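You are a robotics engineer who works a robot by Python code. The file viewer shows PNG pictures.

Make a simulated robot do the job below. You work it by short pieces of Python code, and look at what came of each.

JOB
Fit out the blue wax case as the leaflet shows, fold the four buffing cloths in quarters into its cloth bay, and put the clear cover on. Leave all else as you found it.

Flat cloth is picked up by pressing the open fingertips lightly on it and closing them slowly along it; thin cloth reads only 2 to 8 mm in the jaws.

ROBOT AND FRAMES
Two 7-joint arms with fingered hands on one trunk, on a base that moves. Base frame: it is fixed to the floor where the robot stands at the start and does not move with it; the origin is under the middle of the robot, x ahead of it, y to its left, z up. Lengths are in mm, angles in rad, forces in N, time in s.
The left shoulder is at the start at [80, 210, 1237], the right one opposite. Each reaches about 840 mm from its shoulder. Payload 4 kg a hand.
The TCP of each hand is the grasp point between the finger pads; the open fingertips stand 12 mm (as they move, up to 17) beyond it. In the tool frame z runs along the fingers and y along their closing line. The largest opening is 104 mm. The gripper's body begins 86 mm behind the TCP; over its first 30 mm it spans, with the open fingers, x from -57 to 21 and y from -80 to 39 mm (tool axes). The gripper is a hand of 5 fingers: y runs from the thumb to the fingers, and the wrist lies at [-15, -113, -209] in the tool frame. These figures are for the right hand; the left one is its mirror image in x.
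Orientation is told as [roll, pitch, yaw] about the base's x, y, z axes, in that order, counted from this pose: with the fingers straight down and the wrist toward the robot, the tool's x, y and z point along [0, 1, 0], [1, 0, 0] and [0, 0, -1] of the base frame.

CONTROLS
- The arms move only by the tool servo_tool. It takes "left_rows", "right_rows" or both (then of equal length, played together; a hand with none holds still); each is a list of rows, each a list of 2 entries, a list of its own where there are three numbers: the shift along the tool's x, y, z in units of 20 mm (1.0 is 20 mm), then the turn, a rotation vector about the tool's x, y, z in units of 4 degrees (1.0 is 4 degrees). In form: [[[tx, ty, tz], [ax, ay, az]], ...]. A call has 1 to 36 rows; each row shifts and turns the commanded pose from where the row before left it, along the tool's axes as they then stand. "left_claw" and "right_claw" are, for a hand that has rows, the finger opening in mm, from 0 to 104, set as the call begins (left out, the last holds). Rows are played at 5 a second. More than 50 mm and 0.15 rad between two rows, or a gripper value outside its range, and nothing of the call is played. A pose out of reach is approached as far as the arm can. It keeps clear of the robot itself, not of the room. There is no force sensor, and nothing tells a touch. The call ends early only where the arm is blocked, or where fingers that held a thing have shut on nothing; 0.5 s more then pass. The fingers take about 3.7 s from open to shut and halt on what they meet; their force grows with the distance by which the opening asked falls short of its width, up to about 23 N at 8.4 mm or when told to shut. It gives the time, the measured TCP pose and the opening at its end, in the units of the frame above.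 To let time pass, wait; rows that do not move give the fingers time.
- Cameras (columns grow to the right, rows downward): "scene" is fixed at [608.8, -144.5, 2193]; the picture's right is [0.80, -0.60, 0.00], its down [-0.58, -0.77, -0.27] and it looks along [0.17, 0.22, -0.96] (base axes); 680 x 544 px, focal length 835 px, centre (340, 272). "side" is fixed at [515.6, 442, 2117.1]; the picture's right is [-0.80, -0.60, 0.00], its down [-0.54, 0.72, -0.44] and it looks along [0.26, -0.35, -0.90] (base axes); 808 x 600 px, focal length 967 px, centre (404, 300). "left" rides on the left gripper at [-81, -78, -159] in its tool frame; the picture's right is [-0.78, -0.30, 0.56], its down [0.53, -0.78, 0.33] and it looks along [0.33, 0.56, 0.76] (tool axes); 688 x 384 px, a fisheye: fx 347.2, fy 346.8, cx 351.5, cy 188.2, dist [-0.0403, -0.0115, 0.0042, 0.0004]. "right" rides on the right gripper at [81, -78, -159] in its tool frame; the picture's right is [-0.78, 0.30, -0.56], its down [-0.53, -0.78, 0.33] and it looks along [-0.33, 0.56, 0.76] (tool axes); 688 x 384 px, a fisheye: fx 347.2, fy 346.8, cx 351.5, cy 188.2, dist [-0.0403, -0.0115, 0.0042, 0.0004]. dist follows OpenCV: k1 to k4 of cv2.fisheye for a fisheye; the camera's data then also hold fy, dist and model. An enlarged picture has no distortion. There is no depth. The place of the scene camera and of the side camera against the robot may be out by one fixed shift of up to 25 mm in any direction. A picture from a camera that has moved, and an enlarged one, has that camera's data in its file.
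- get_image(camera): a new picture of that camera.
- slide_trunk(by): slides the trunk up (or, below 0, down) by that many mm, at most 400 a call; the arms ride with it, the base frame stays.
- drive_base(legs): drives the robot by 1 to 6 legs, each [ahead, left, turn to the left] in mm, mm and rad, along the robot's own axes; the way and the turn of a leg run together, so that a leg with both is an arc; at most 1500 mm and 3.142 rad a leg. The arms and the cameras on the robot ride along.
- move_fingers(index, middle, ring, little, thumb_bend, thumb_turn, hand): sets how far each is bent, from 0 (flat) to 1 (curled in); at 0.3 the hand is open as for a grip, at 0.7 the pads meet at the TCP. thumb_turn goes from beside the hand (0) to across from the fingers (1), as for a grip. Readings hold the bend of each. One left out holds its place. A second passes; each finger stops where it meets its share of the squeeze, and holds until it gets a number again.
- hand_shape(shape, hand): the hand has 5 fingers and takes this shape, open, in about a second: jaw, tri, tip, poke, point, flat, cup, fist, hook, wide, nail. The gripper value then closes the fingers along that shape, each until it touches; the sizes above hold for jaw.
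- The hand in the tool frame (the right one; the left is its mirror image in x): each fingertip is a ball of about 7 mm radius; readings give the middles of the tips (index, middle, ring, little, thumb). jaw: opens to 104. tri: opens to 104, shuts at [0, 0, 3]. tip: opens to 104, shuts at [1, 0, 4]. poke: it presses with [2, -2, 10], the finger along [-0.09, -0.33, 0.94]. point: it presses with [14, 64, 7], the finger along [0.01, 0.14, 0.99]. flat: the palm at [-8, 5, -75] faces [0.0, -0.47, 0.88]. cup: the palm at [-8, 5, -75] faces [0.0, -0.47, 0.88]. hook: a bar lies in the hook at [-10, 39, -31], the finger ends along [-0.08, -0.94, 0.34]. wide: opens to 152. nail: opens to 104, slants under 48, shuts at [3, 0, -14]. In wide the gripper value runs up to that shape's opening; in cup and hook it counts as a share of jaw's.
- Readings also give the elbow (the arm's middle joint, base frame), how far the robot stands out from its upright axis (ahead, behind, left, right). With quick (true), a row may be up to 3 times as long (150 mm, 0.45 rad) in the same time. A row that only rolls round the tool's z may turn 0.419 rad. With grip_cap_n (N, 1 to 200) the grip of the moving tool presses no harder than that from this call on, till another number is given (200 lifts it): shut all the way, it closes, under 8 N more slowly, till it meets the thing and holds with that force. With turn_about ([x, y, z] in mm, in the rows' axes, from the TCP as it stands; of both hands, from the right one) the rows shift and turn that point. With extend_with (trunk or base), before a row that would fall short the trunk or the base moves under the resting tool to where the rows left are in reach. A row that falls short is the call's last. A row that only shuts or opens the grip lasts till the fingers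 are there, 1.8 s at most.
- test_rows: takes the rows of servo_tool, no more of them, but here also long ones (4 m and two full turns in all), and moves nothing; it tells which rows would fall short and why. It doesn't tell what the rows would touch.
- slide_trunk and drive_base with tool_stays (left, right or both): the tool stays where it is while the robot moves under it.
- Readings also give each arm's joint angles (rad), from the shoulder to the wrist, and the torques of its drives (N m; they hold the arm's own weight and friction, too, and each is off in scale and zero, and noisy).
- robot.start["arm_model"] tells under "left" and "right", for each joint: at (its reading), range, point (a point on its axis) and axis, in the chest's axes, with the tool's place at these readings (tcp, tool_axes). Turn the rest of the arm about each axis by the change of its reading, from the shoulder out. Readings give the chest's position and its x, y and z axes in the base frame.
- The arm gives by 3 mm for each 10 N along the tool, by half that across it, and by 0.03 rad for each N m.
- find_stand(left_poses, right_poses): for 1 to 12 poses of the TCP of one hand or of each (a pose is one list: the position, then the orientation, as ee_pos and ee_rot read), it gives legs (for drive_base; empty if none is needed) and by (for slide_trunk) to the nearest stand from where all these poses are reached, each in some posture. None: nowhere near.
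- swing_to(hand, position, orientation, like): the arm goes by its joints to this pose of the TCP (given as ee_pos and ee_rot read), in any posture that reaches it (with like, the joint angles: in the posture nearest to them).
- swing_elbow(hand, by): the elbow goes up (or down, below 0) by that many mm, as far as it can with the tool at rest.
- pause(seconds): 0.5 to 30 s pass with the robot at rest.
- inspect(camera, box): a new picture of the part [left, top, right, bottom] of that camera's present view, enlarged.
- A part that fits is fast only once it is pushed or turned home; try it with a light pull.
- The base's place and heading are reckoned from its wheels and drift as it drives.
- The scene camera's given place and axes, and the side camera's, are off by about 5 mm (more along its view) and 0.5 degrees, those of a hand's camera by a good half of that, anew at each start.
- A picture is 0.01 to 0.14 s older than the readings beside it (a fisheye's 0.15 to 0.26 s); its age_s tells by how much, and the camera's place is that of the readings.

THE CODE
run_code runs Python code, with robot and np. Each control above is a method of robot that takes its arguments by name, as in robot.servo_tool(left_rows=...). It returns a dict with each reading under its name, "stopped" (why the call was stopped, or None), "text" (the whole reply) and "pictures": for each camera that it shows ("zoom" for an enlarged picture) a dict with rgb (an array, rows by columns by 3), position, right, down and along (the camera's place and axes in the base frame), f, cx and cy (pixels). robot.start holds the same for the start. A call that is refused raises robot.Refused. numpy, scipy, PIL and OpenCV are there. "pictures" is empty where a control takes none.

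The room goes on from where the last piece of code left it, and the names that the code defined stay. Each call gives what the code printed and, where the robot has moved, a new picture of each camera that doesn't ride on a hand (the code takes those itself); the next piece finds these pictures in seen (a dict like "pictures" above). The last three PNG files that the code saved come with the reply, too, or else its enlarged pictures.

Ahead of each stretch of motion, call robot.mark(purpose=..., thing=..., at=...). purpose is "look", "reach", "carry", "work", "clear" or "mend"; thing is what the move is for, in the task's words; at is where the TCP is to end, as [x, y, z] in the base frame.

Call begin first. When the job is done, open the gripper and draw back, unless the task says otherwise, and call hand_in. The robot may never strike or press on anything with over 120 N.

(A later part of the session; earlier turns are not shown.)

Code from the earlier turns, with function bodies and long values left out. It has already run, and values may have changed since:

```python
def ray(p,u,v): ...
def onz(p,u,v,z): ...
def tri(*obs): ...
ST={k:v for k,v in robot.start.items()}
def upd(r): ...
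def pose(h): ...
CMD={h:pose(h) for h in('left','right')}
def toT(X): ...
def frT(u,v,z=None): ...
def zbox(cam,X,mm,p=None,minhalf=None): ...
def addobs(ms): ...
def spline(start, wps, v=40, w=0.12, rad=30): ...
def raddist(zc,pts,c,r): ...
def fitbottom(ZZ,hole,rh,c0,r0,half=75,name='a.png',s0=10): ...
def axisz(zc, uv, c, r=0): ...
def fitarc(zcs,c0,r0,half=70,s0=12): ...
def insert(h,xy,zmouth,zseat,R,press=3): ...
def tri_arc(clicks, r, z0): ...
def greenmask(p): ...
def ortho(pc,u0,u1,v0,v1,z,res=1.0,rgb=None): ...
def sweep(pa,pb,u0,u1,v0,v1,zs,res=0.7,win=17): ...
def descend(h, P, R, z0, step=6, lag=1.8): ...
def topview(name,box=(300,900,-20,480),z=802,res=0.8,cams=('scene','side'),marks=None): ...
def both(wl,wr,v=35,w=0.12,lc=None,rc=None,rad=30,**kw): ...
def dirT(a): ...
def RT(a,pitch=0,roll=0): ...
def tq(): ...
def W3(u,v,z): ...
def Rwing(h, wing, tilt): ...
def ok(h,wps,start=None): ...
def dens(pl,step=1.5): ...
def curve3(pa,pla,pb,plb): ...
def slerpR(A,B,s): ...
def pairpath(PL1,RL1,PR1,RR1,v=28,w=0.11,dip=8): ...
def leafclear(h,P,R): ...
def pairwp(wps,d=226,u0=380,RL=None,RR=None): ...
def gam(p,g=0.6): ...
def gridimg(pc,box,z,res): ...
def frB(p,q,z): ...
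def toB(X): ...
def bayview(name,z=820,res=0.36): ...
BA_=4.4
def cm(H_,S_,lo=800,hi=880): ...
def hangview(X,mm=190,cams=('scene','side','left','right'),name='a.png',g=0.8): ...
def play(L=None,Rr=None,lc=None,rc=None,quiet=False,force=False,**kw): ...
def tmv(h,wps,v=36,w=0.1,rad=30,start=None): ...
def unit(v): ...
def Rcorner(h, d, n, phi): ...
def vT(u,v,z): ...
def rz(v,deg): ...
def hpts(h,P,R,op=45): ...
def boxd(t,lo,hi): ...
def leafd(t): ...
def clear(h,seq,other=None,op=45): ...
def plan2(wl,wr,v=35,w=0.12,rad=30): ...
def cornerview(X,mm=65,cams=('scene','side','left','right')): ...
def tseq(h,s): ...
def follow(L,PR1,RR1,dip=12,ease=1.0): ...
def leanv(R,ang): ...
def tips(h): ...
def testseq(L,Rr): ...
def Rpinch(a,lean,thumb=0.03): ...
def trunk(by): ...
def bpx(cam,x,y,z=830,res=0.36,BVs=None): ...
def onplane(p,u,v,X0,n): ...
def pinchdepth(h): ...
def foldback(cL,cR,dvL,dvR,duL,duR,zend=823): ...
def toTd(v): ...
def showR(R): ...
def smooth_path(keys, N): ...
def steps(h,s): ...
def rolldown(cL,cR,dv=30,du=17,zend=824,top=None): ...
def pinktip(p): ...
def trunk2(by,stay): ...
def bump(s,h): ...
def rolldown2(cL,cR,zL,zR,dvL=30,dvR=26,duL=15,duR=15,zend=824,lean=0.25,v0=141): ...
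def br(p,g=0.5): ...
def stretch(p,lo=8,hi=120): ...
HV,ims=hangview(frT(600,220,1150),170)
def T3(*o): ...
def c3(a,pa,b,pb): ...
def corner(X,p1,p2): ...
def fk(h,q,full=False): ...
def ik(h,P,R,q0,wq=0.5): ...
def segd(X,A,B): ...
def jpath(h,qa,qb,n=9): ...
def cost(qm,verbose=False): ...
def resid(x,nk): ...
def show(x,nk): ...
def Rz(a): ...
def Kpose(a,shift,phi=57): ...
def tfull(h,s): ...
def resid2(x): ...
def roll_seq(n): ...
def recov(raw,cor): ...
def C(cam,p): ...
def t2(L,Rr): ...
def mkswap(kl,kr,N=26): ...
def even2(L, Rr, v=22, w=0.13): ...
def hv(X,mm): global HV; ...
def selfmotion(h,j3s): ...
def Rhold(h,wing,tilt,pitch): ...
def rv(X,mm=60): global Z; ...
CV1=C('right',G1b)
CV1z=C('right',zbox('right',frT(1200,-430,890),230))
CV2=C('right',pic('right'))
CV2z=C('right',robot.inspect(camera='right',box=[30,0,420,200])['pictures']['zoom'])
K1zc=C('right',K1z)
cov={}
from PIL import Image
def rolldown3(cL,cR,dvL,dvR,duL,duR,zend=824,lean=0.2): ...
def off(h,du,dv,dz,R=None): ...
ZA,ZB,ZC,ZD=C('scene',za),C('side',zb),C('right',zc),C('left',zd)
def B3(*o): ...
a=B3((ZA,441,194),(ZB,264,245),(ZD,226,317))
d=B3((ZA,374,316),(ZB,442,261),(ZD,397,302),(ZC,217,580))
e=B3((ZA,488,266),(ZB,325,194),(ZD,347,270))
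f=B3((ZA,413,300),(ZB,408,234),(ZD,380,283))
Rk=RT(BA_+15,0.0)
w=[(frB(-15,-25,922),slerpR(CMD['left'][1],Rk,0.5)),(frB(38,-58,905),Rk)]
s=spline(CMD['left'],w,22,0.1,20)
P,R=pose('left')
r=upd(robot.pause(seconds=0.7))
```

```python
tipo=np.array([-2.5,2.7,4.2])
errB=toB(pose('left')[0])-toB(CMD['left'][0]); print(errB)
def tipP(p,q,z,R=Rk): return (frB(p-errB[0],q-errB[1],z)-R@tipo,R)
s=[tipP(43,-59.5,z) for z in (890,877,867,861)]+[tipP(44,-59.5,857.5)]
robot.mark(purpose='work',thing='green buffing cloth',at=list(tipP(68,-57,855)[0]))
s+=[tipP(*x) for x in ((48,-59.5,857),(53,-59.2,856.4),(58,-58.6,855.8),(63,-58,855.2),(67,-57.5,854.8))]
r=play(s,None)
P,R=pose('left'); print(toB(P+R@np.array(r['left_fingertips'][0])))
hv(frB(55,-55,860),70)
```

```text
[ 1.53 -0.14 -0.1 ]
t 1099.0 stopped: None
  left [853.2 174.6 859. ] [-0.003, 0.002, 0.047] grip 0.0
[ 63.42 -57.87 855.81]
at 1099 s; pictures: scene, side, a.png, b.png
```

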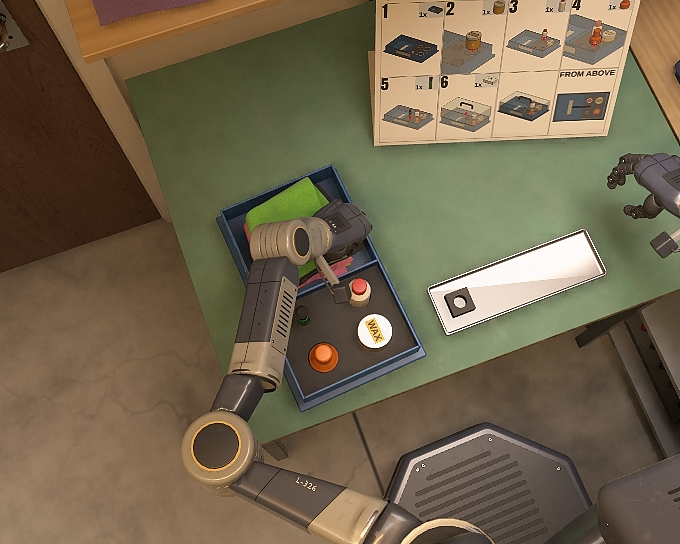

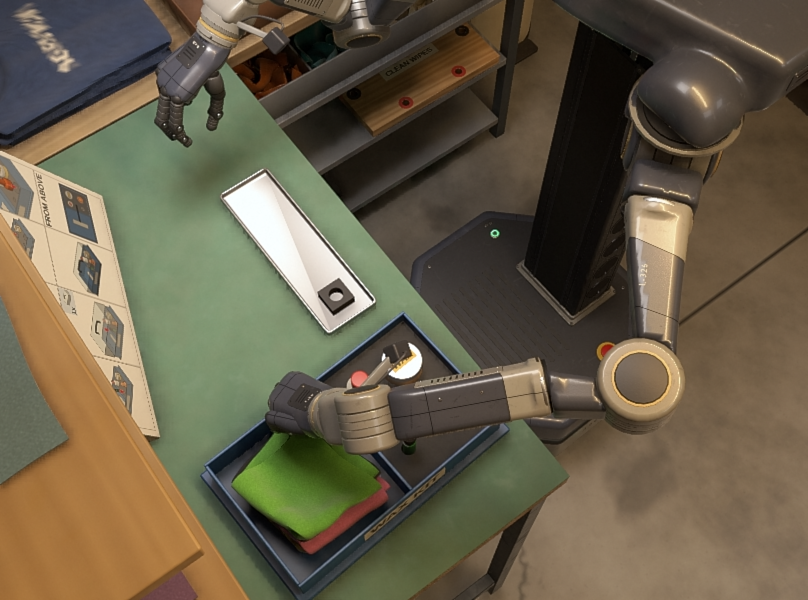

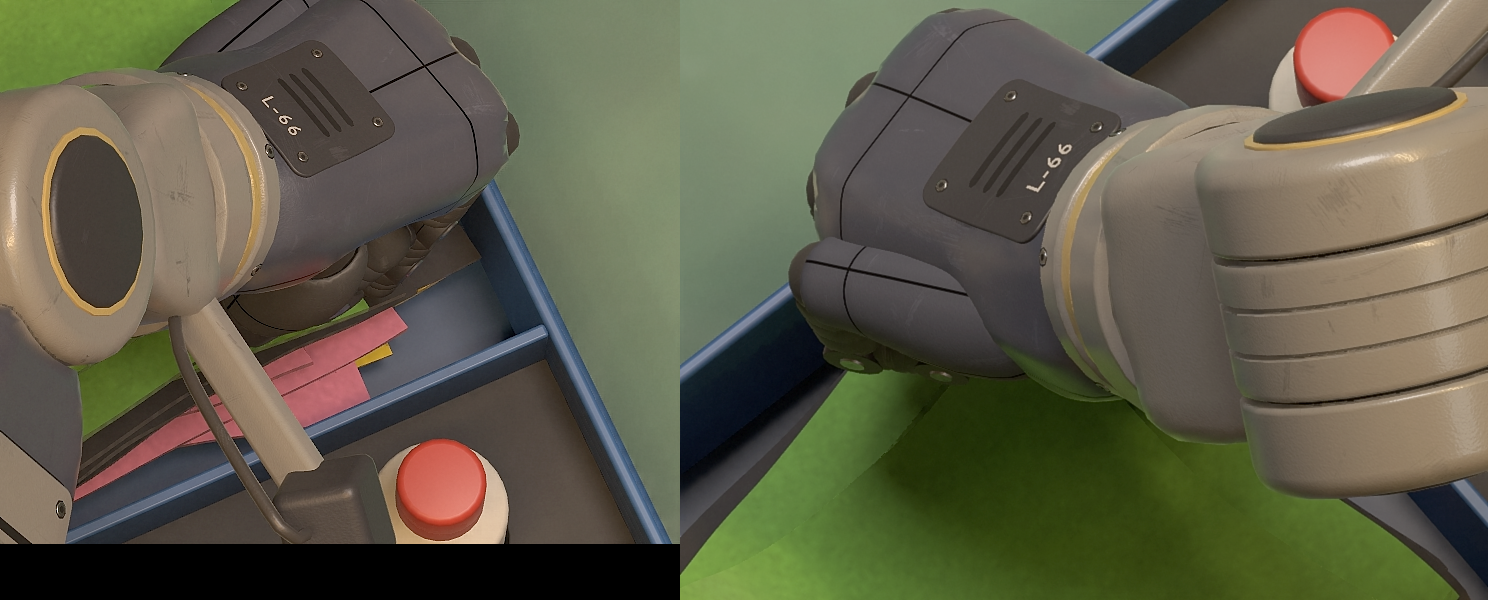

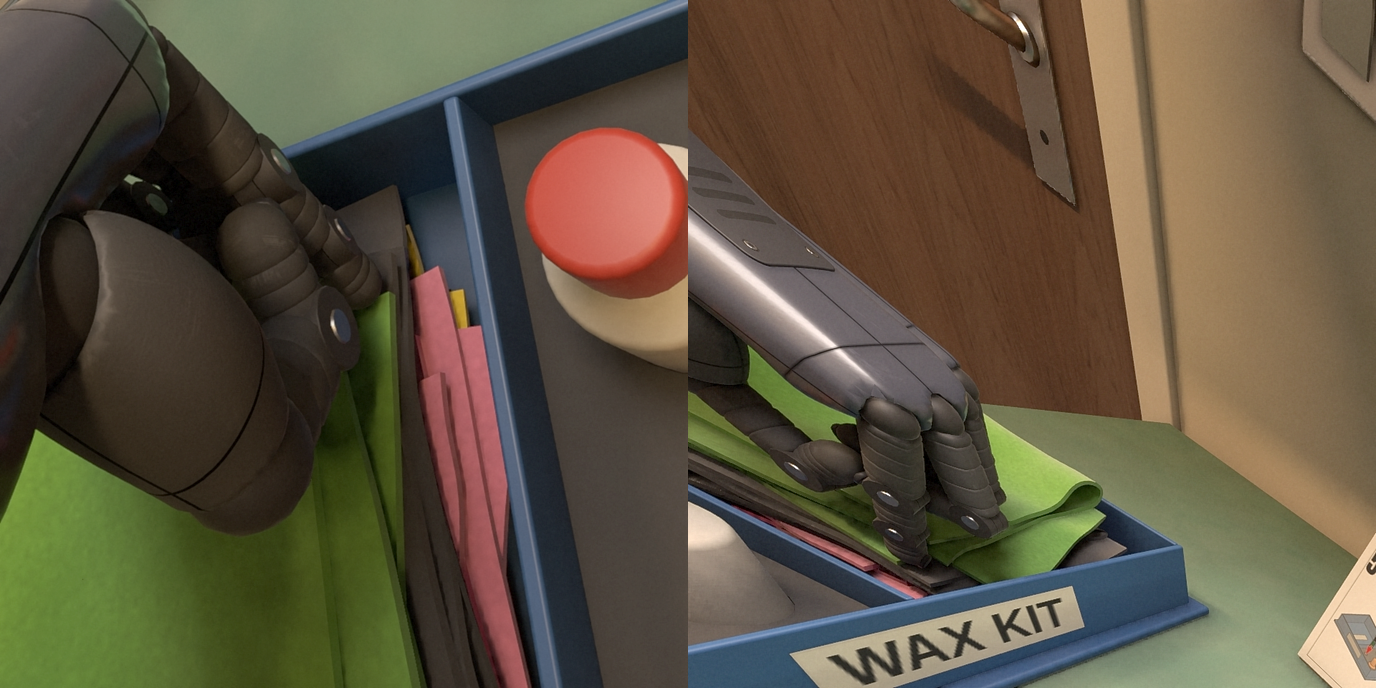

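```python
for z in (848,851): print('d',toB(onz(HV['left'],391,293,z)).round(1))
print('grey top',toB(onz(HV['left'],400,254,845)).round(1),'grey inner',toB(onz(HV['left'],398,186,828.4)).round(1),'pink',toB(onz(HV['left'],442,266,828.5)).round(1))
z1=zbox('right',frB(60,-55,853),28); z2=zbox('left',frB(60,-58,850),28)
Image.fromarray(np.hstack([gam(z2,0.6),gam(z1,0.6)])).save('a.png')
```

```text
d [ 62.5 -62.1 848. ]
d [ 61.6 -63.7 851. ]
grey top [ 72.9 -64.5 845. ] grey inner [ 99.6 -58.1 828.4] pink [ 72.2 -68.5 828.5]
at 1099 s; pictures: a.png
```

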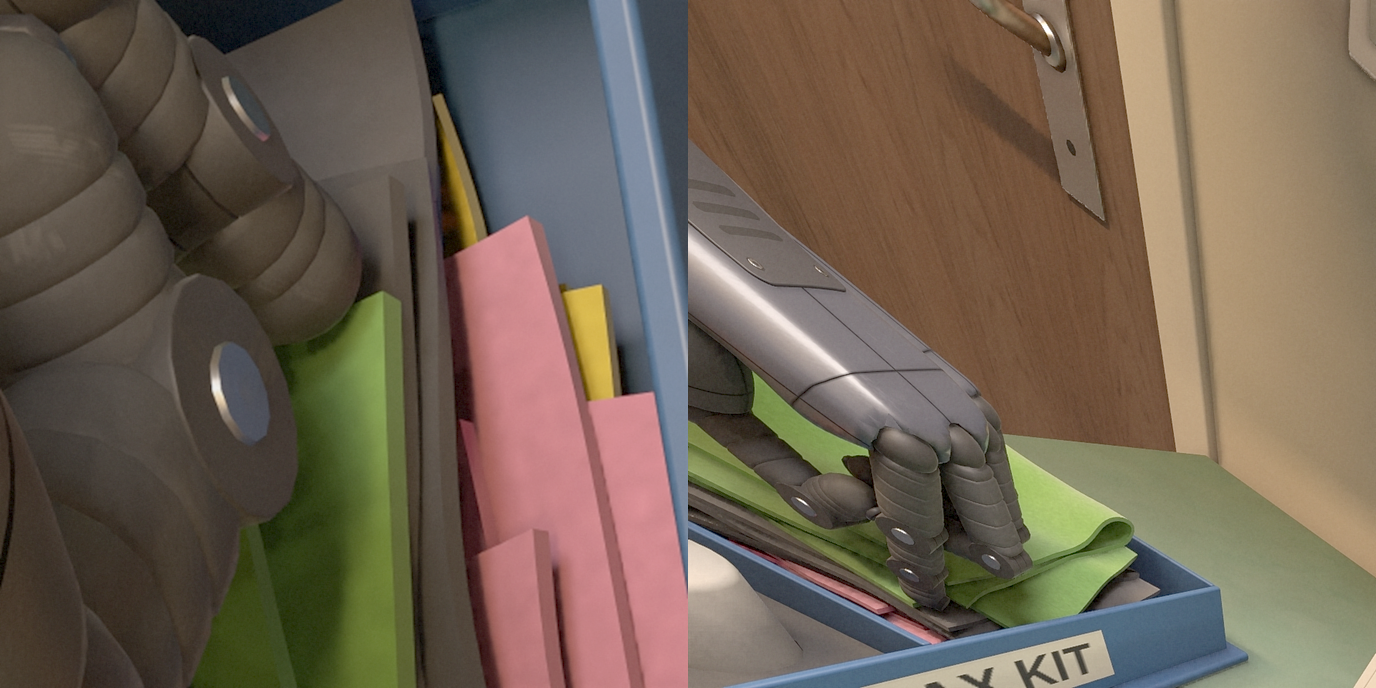

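```python
robot.mark(purpose='work',thing='green buffing cloth',at=list(tipP(64,-57,849)[0]))
s=[tipP(*x) for x in ((66,-58,862),(58,-59,868),(48,-59.5,866),(46,-59.5,858),(46,-59.5,852),(47,-59.5,850.5),(51,-59.3,850),(55,-59,849.6),(59,-58.5,849.3),(63,-58,849))]
r=play(s,None)
P,R=pose('left'); print(toB(P+R@np.array(r['left_fingertips'][0])), r['left_fingertips'][0], r['left_joint torques'])
z1=zbox('right',frB(60,-55,853),28); z2=zbox('left',frB(60,-58,850),36); ZD=C('left',z2)
Image.fromarray(np.hstack([gam(z2,0.6),gam(z1,0.6)])).save('a.png')
```

```text
t 1101.3 stopped: None
  left [848.4 174.7 853.2] [-0.003, 0.002, 0.047] grip 0.0
[ 60.96 -58.29 850.11] [-2.6, 0.8, 3.1] [0.27, 14.25, 5.38, 1.91, 0.58, 0.5, 0.16]
at 1101 s; pictures: scene, side, a.png
```

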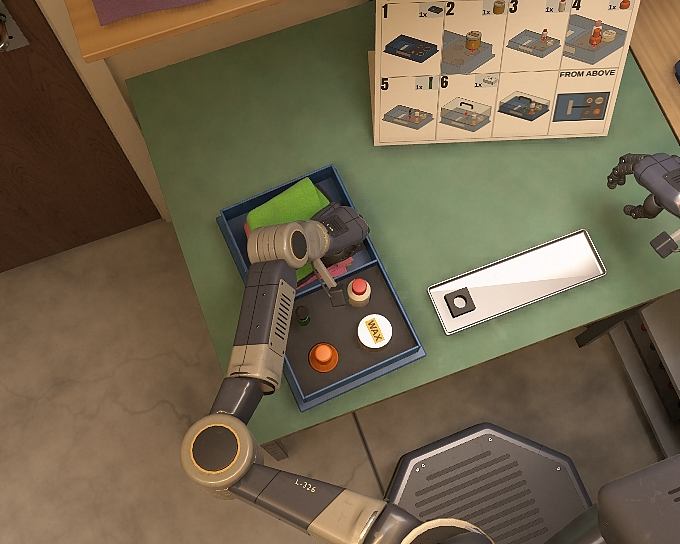

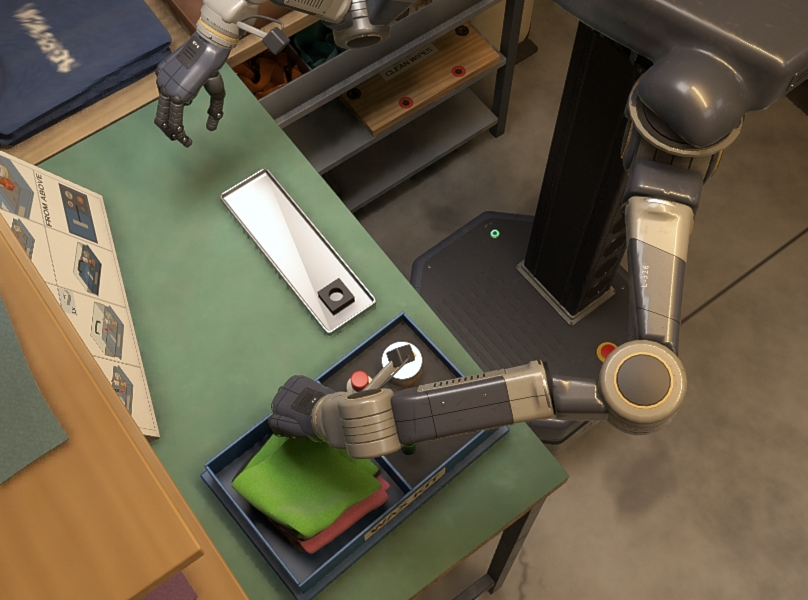

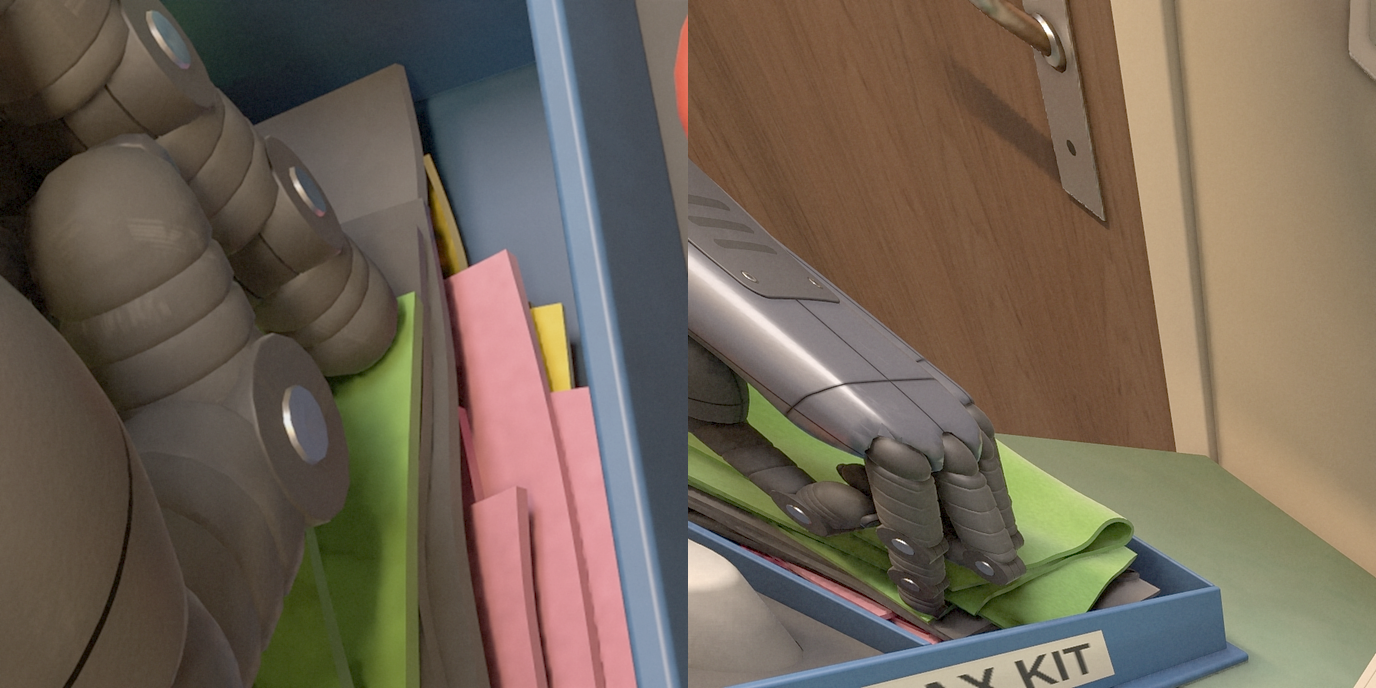

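```python
for z in (842,845): print('d',toB(onz(ZD,414,292,z)).round(1))
print('grey top',toB(onz(ZD,422,198,838)).round(1),'grey inner',toB(onz(ZD,400,64,828)).round(1),'pink',toB(onz(ZD,509,250,828)).round(1))
ZC=C('right',z1)
B3((ZD,414,292),(ZC,243,620))
```

```text
d [ 64.4 -63.1 842. ]
d [ 63.4 -64.7 845. ]
grey top [ 76.7 -63.5 838. ] grey inner [ 99.7 -57.5 828. ] pink [ 71.1 -69.2 828. ]
[ 63.9 -63.6 844. ] [0.5 0.5]
at 1101 s; pictures: none, as the robot has not moved
```

```python
robot.mark(purpose='work',thing='green buffing cloth',at=list(tipP(66,-56,845)[0]))
s=[tipP(*x) for x in ((61,-58.5,858),(54,-59,864),(48,-59,860),(47,-59,852),(47,-59,847),(48,-59,845.5),(52,-58.6,845.2),(56,-58,845),(60,-57.3,844.8),(64,-56.6,844.6))]
r=play(s,None)
P,R=pose('left'); print(toB(P+R@np.array(r['left_fingertips'][0])), r['left_fingertips'][0], r['left_joint torques'])
z1=zbox('right',frB(60,-55,853),28); z2=zbox('left',frB(60,-58,850),36); ZD=C('left',z2); ZC=C('right',z1)
Image.fromarray(np.hstack([gam(z2,0.6),gam(z1,0.6)])).save('a.png')
```

```text
t 1103.8 stopped: None
  left [850.  175.7 848.4] [-0.003, 0.002, 0.047] grip 0.0
[ 59.45 -57.12 845.61] [-2.0, -2.0, 2.8] [-0.3, 14.81, 5.59, 1.31, 0.7, 0.35, 0.1]
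at 1104 s; pictures: scene, side, a.png
```

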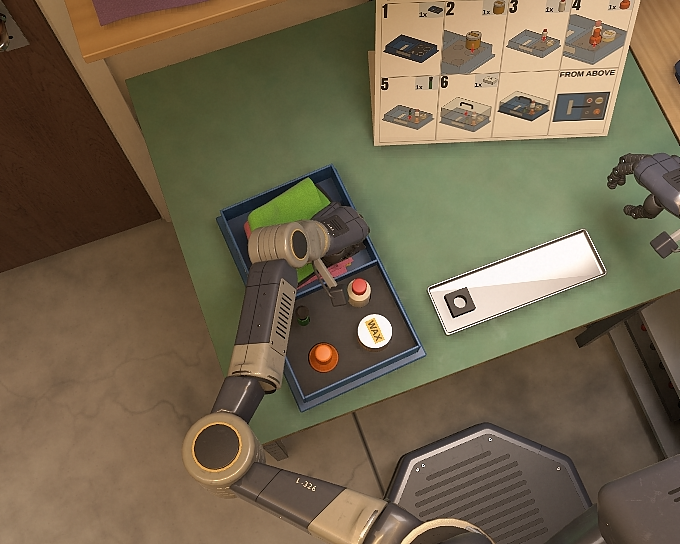

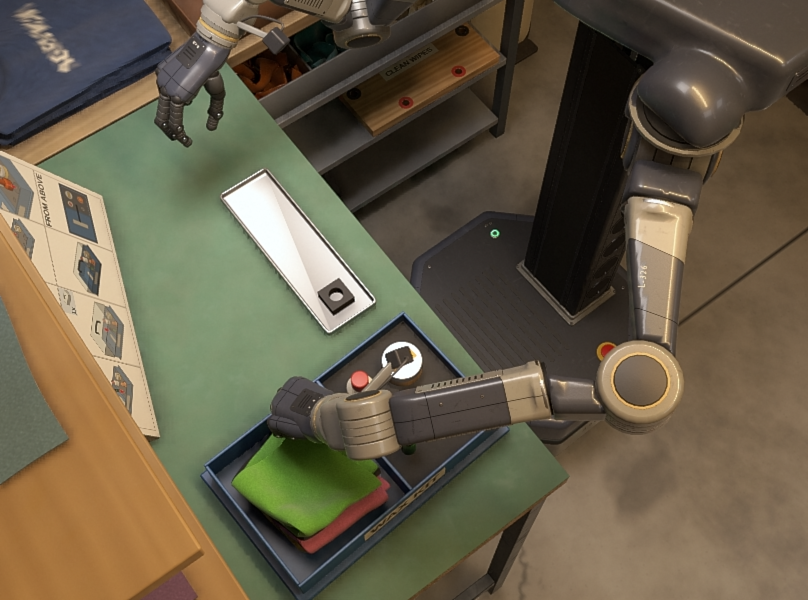

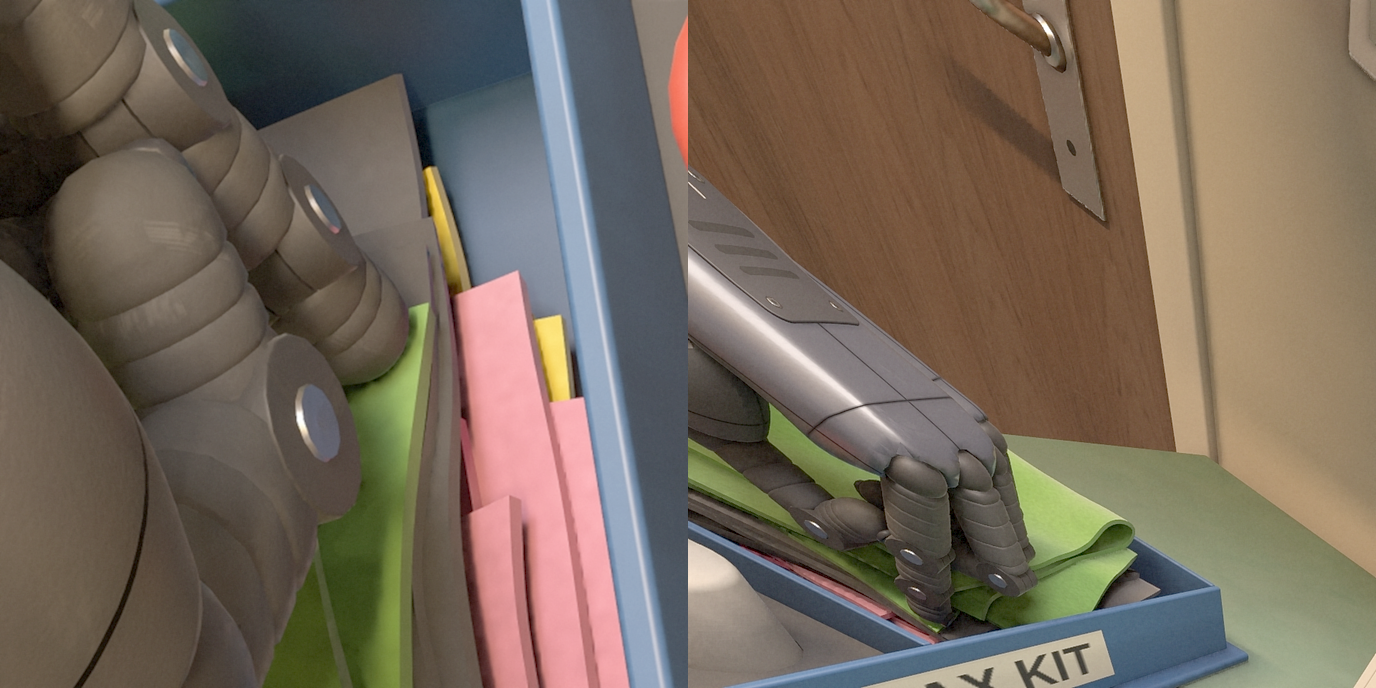

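```python
robot.mark(purpose='clear',thing='green buffing cloth',at=list(frT(170,-20,1010)))
s=[tipP(*x) for x in ((64,-56.6,850),(64,-56.6,860),(64,-57,878),(62,-58,902),(58,-62,930))]
r=play(s,None)
X=frB(55,-50,855)
za=zbox('scene',X,48); zc=zbox('right',X,55); zd=zbox('left',X,50)
ZA,ZC,ZD=C('scene',za),C('right',zc),C('left',zd)
Image.fromarray(gam(za,0.7)).save('a.png')
Image.fromarray(np.hstack([gam(zd,0.7),gam(zc,0.7)])).save('b.png')
Image.fromarray(np.vstack([np.hstack([CV1['rgb'],CV2['rgb']]),np.hstack([CV1z['rgb'][:688,:688],CV2z['rgb'][:688,:688]]) if CV1z['rgb'].shape==CV2z['rgb'].shape==(688,688,3) else np.hstack([CV1['rgb'],CV2['rgb']])])).save('c.png')
print(CV1['rgb'].shape,CV1z['rgb'].shape,CV2z['rgb'].shape,K1zc['rgb'].shape,cov)
```

```text
t 1105.3 stopped: None
  left [842.4 171.1 934.2] [-0.002, 0.0, 0.047] grip 0.0
(384, 688, 3) (688, 688, 3) (688, 688, 3) (688, 688, 3) {'top near L': array([1571.18, -537.24,  905.1 ]), 'top far L': array([1771.46, -619.51,  905.11]), 'top far R': array([1639.5 , -955.71,  903.15]), 'bot near L': array([1573.65, -536.91,  794.9 ]), 'top near R': array([1421.15, -844.88,  928.32]), 'h L': array([1623.92, -689.3 ,  904.87]), 'h R': array([1576.03, -799.5 ,  906.82]), 'hb L': array([1621.98, -693.36,  941.45]), 'hb R': array([1591.73, -797.5 ,  935.47])}
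at 1105 s; pictures: scene, side, a.png, b.png, c.png
```

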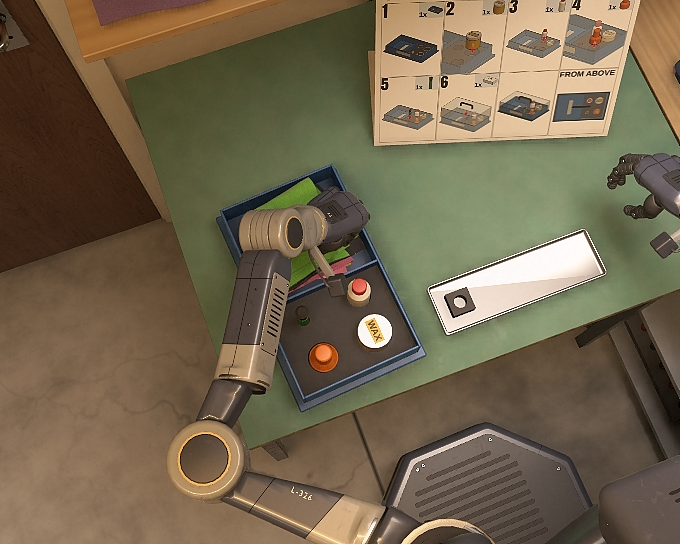

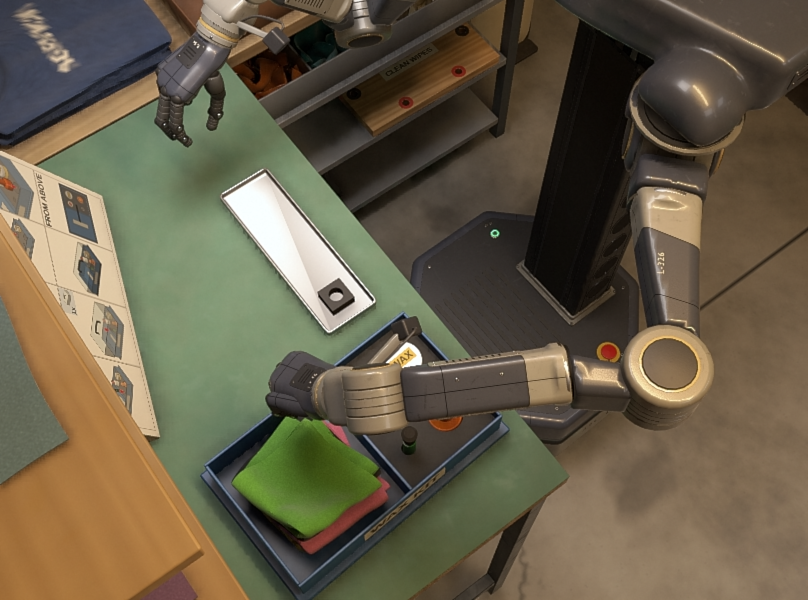

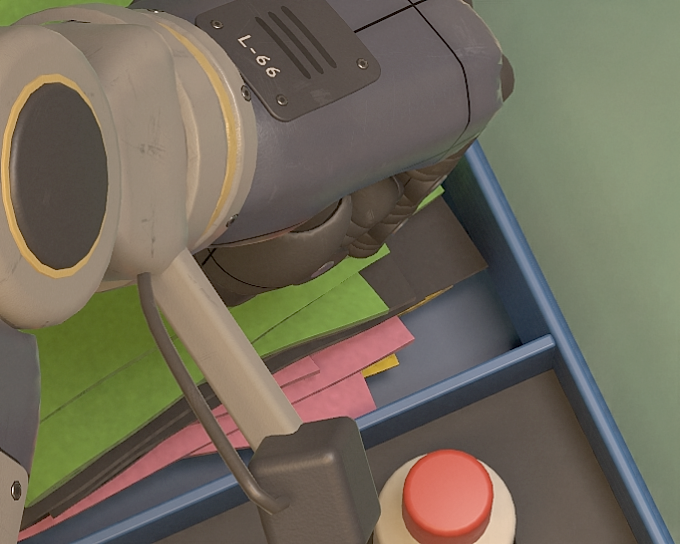

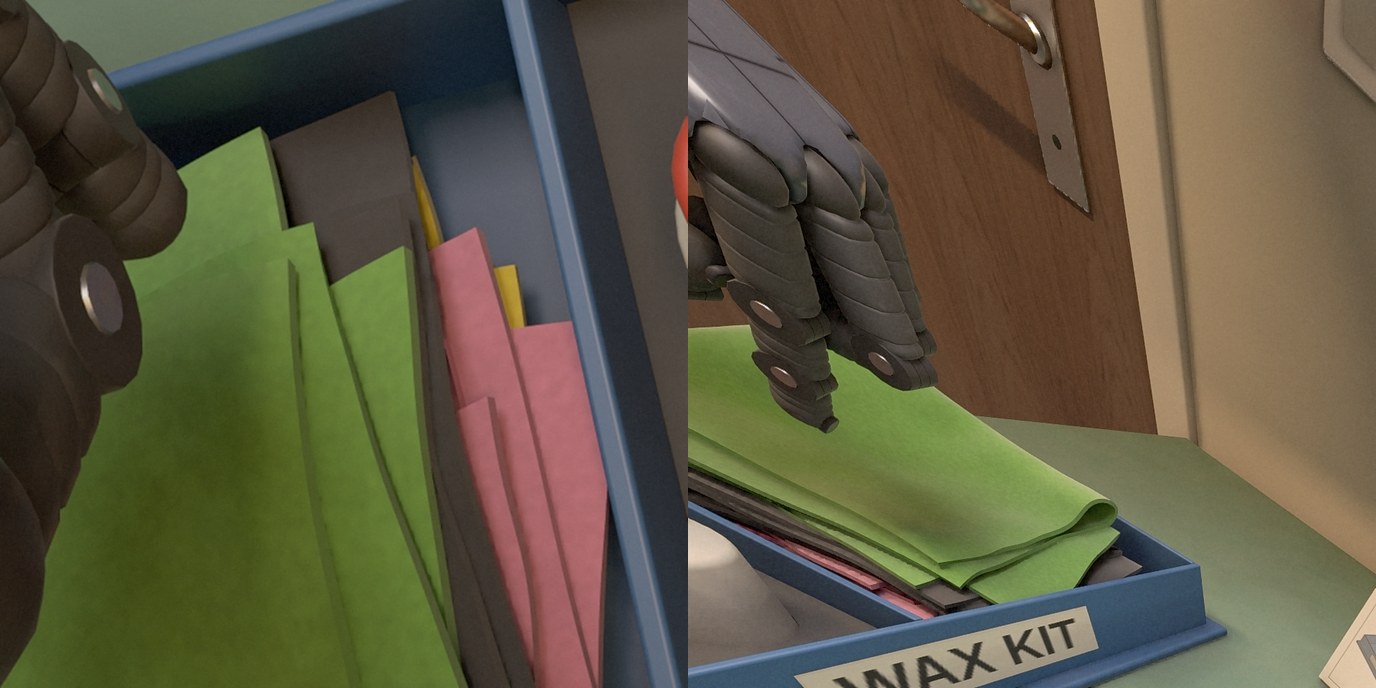

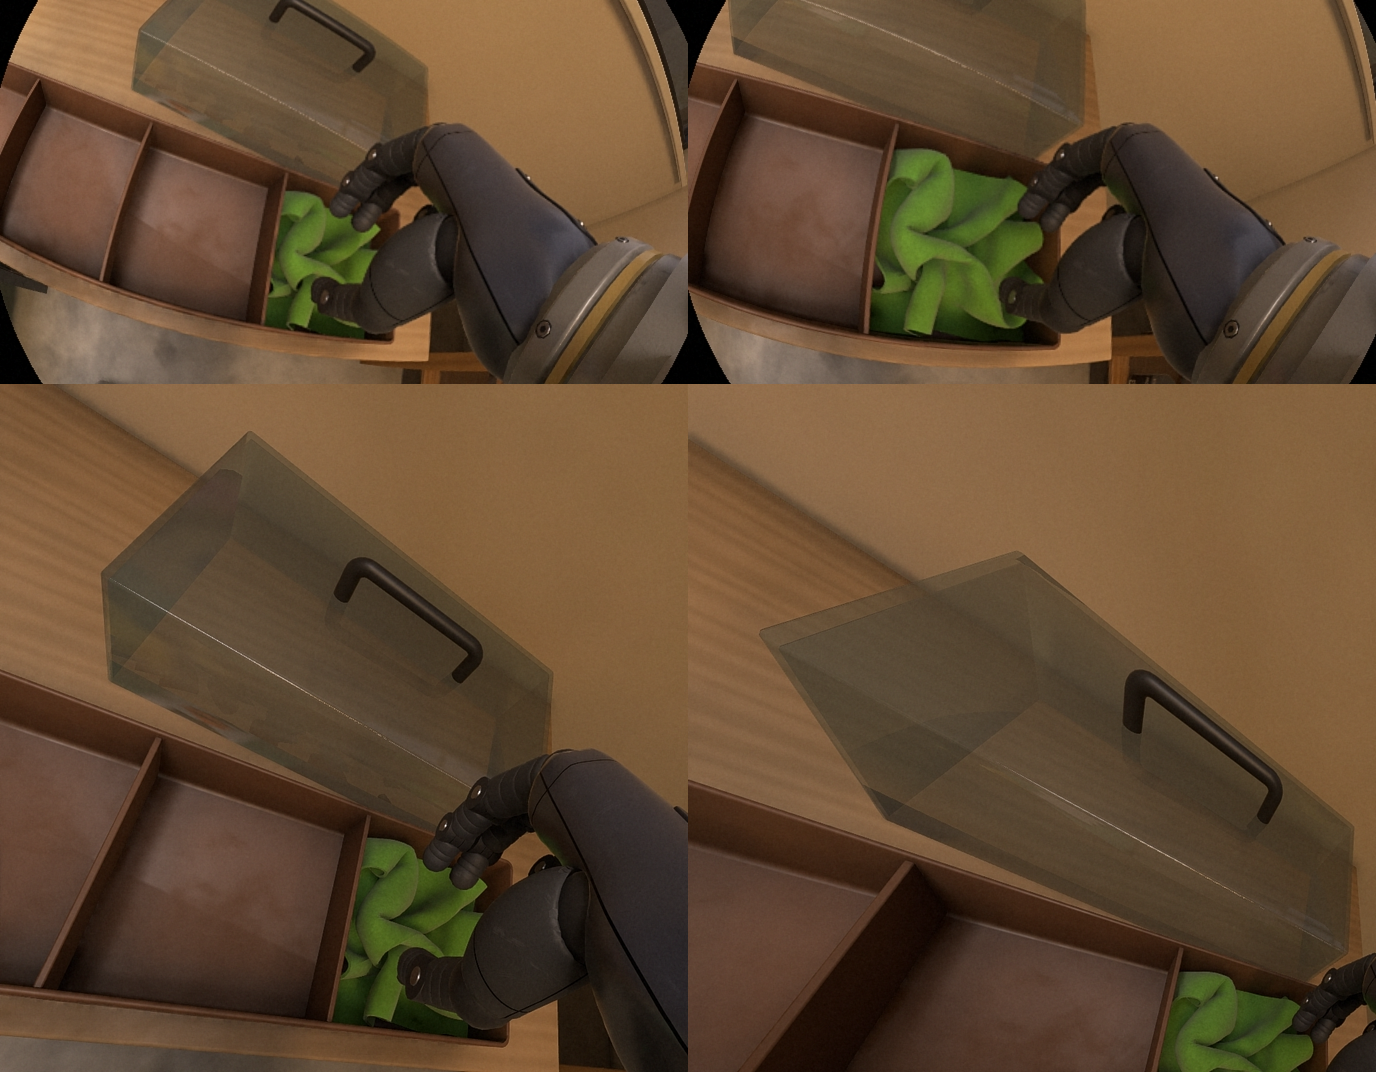

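```python
a=B3((ZA,444,190),(ZD,261,127))
b=B3((ZA,390,250),(ZD,311,223),(ZC,272,587))
c=B3((ZD,288,259),(ZC,260,563))
d=B3((ZA,389,310),(ZD,405,246),(ZC,229,584))
import itertools
print({n1+n2:round(float(np.linalg.norm(x-y)),1) for (n1,x),(n2,y) in itertools.combinations(zip('abcd',(a,b,c,d)),2)})
```

```text
[ 94.6 -34.1 836.1] [0.2 0.2]
[ 70.7 -48.3 851.1] [0.3 0.1 0.2]
[ 64.  -45.5 859.6] [1.7 1.7]
[ 63.5 -63.4 850.9] [0.4 0.6 1. ]
{'ab': 31.5, 'ac': 40.2, 'ad': 45.2, 'bc': 11.2, 'bd': 16.7, 'cd': 19.9}
at 1105 s; pictures: none, as the robot has not moved
```

```python
Rq=RT(BA_+172,0.15)
tipr=np.array([14,64,0.])
def tipR(p,q,z,R=None):
    R=Rq if R is None else R
    return (frB(p,q,z)-R@tipr,R)
print(toT(CMD['right'][0]),toT(tipR(87,-23,880)[0]))
wr=[(frT(560,170,985),slerpR(CMD['right'][1],Rq,0.5)),(tipR(110,-25,935)),tipR(87,-23,885)]
RLp=RT(BA_+12,0.0)
wl=[(frT(150,200,975),slerpR(CMD['left'][1],RLp,0.4)),(frT(30,165,970),RLp),(frT(-55,150,935),RLp)]
L,Rr=plan2(wl,wr,v=32,w=0.12)
print(tseq('right',Rr+[tipR(87,-23,850),tipR(87,-23,825),tipR(77,-44,828)]))
print(t2(L,Rr))
```

```text
[686.31 143.95 964.  ] [347.54 285.74 889.56]
16 rows True L {'case': 64, 'parts': 38} R {'table': 75, 'case': 23, 'parts': 76}
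ok
['every row is in reach']
at 1105 s; pictures: scene, side
```

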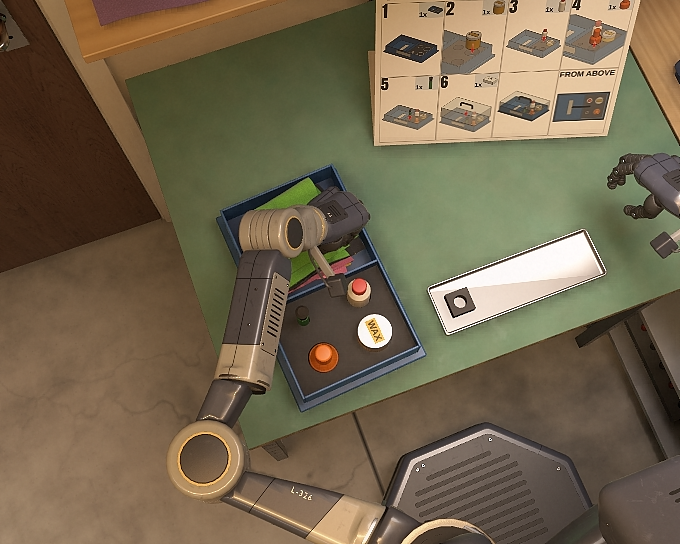

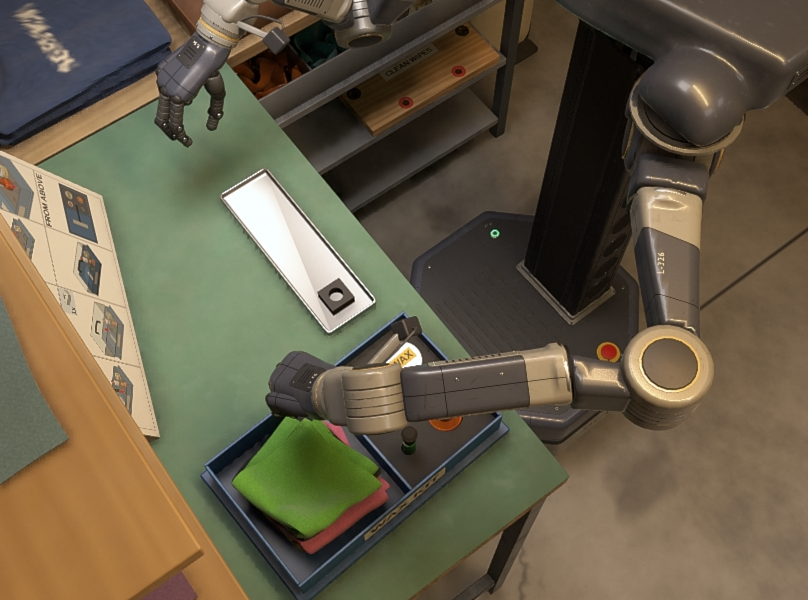

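```python
robot.mark(purpose='reach',thing='green buffing cloth',at=list(tipR(87,-23,850)[0]))
r=upd(robot.hand_shape(shape='point',hand='right'))
r=play(L,Rr)
print(r['right_fingertips'])
P,R=pose('right'); print([toB(P+R@np.array(t)).round(1) for t in r['right_fingertips']])
hv(frB(80,-30,860),80)
```

```text
t 1111.2 stopped: None
  left [523.5 176.4 934. ] [0.0, -0.005, -0.002] grip 0.0
  right [943.2 193.3 892.6] [0.005, 0.157, 2.8] grip 95.9
[[14.7, 62.4, -0.5], [-8.8, -7.0, -57.6], [-25.2, -9.7, -62.2], [-37.3, -9.5, -66.7], [18.2, 31.3, -27.7]]
[array([ 85.2, -24.4, 883.4]), array([147.4,  -8.5, 950.5]), array([151.4,   7.5, 955.4]), array([152.1,  19.7, 959.8]), array([111. , -31.2, 915.2])]
at 1111 s; pictures: scene, side, a.png, b.png
```

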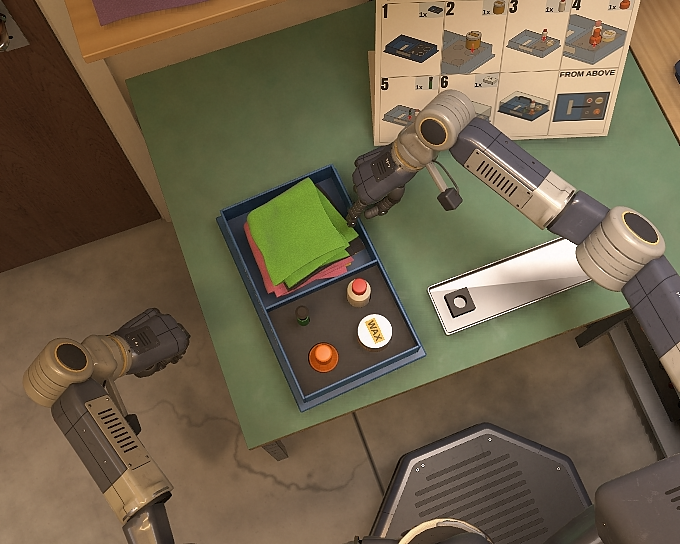

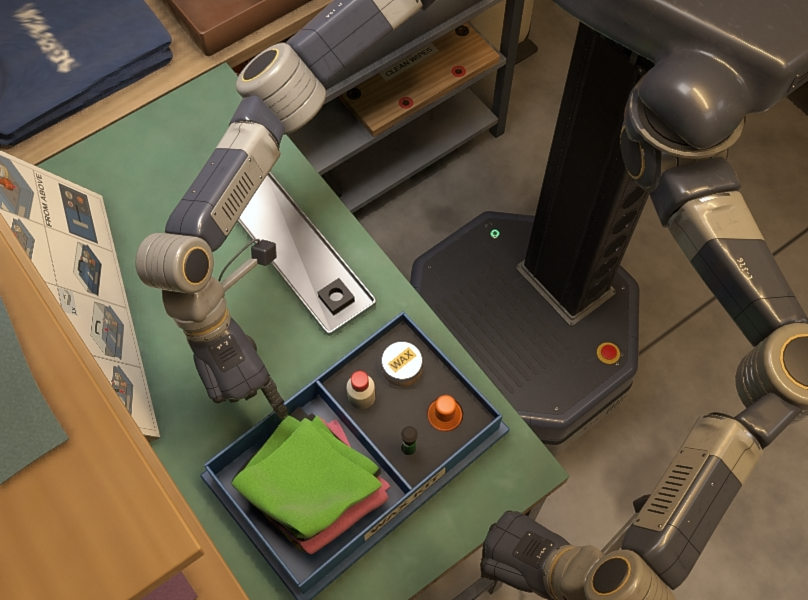

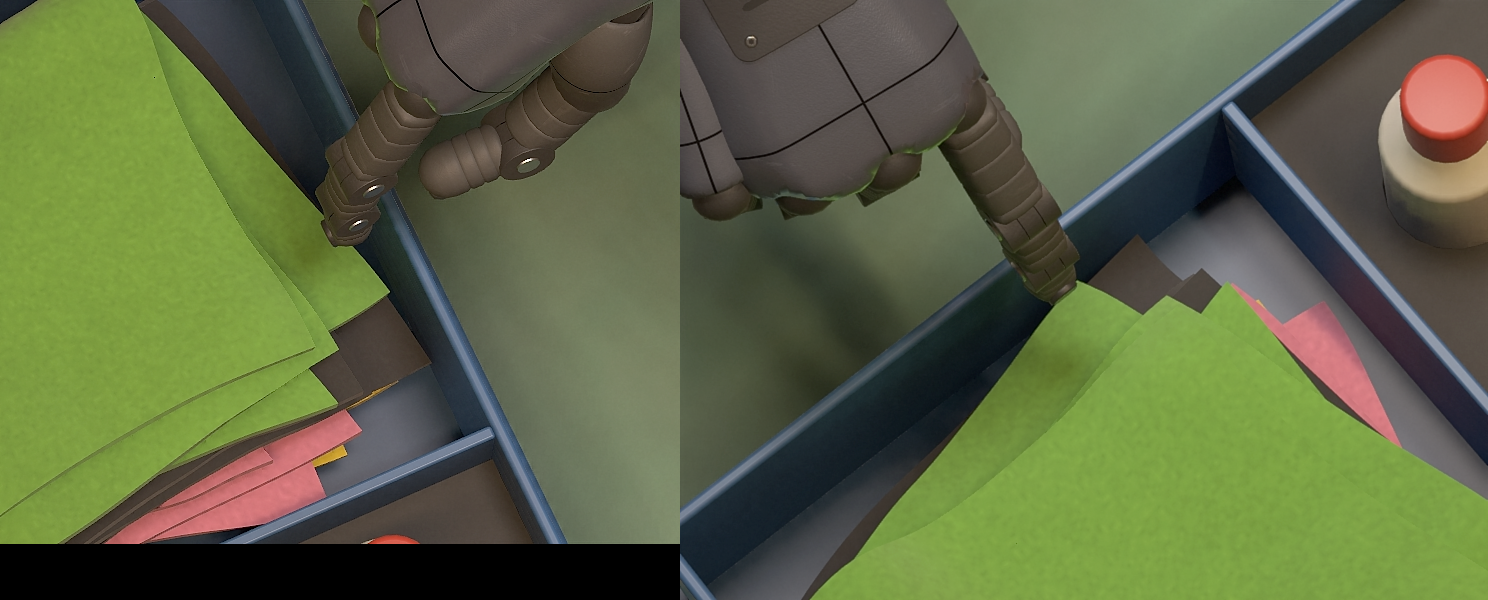

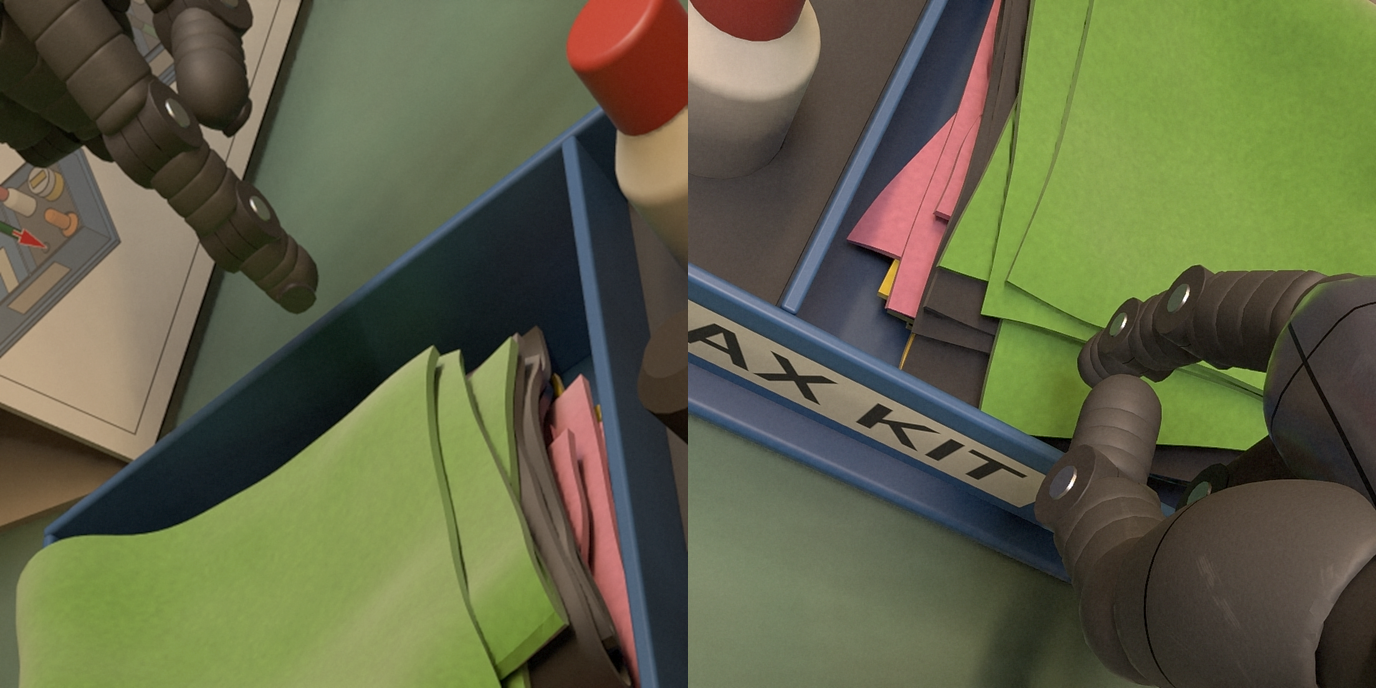

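```python
print(ST['right_bend'])
r=upd(robot.move_fingers(thumb_bend=0.45,thumb_turn=1.0,hand='right')); print(r['right_bend'],r['right_fingertips'])
P,R=pose('right'); print([toB(P+R@np.array(t)).round(1) for t in r['right_fingertips']])
hv(frB(80,-30,860),80)
```

```text
[0.29, 1.0, 1.0, 1.0, 0.99, 0.87]
[0.29, 1.0, 1.0, 1.0, 0.48, 1.0] [[14.7, 62.4, -0.5], [-8.8, -7.0, -57.6], [-25.2, -9.7, -62.2], [-37.3, -9.5, -66.7], [4.0, -14.9, 1.8]]
[array([ 85.7, -24.5, 882.7]), array([147.9,  -8.6, 949.8]), array([151.9,   7.4, 954.7]), array([152.6,  19.6, 959.1]), array([163.1, -23.8, 892.5])]
at 1113 s; pictures: scene, side, a.png, b.png
```

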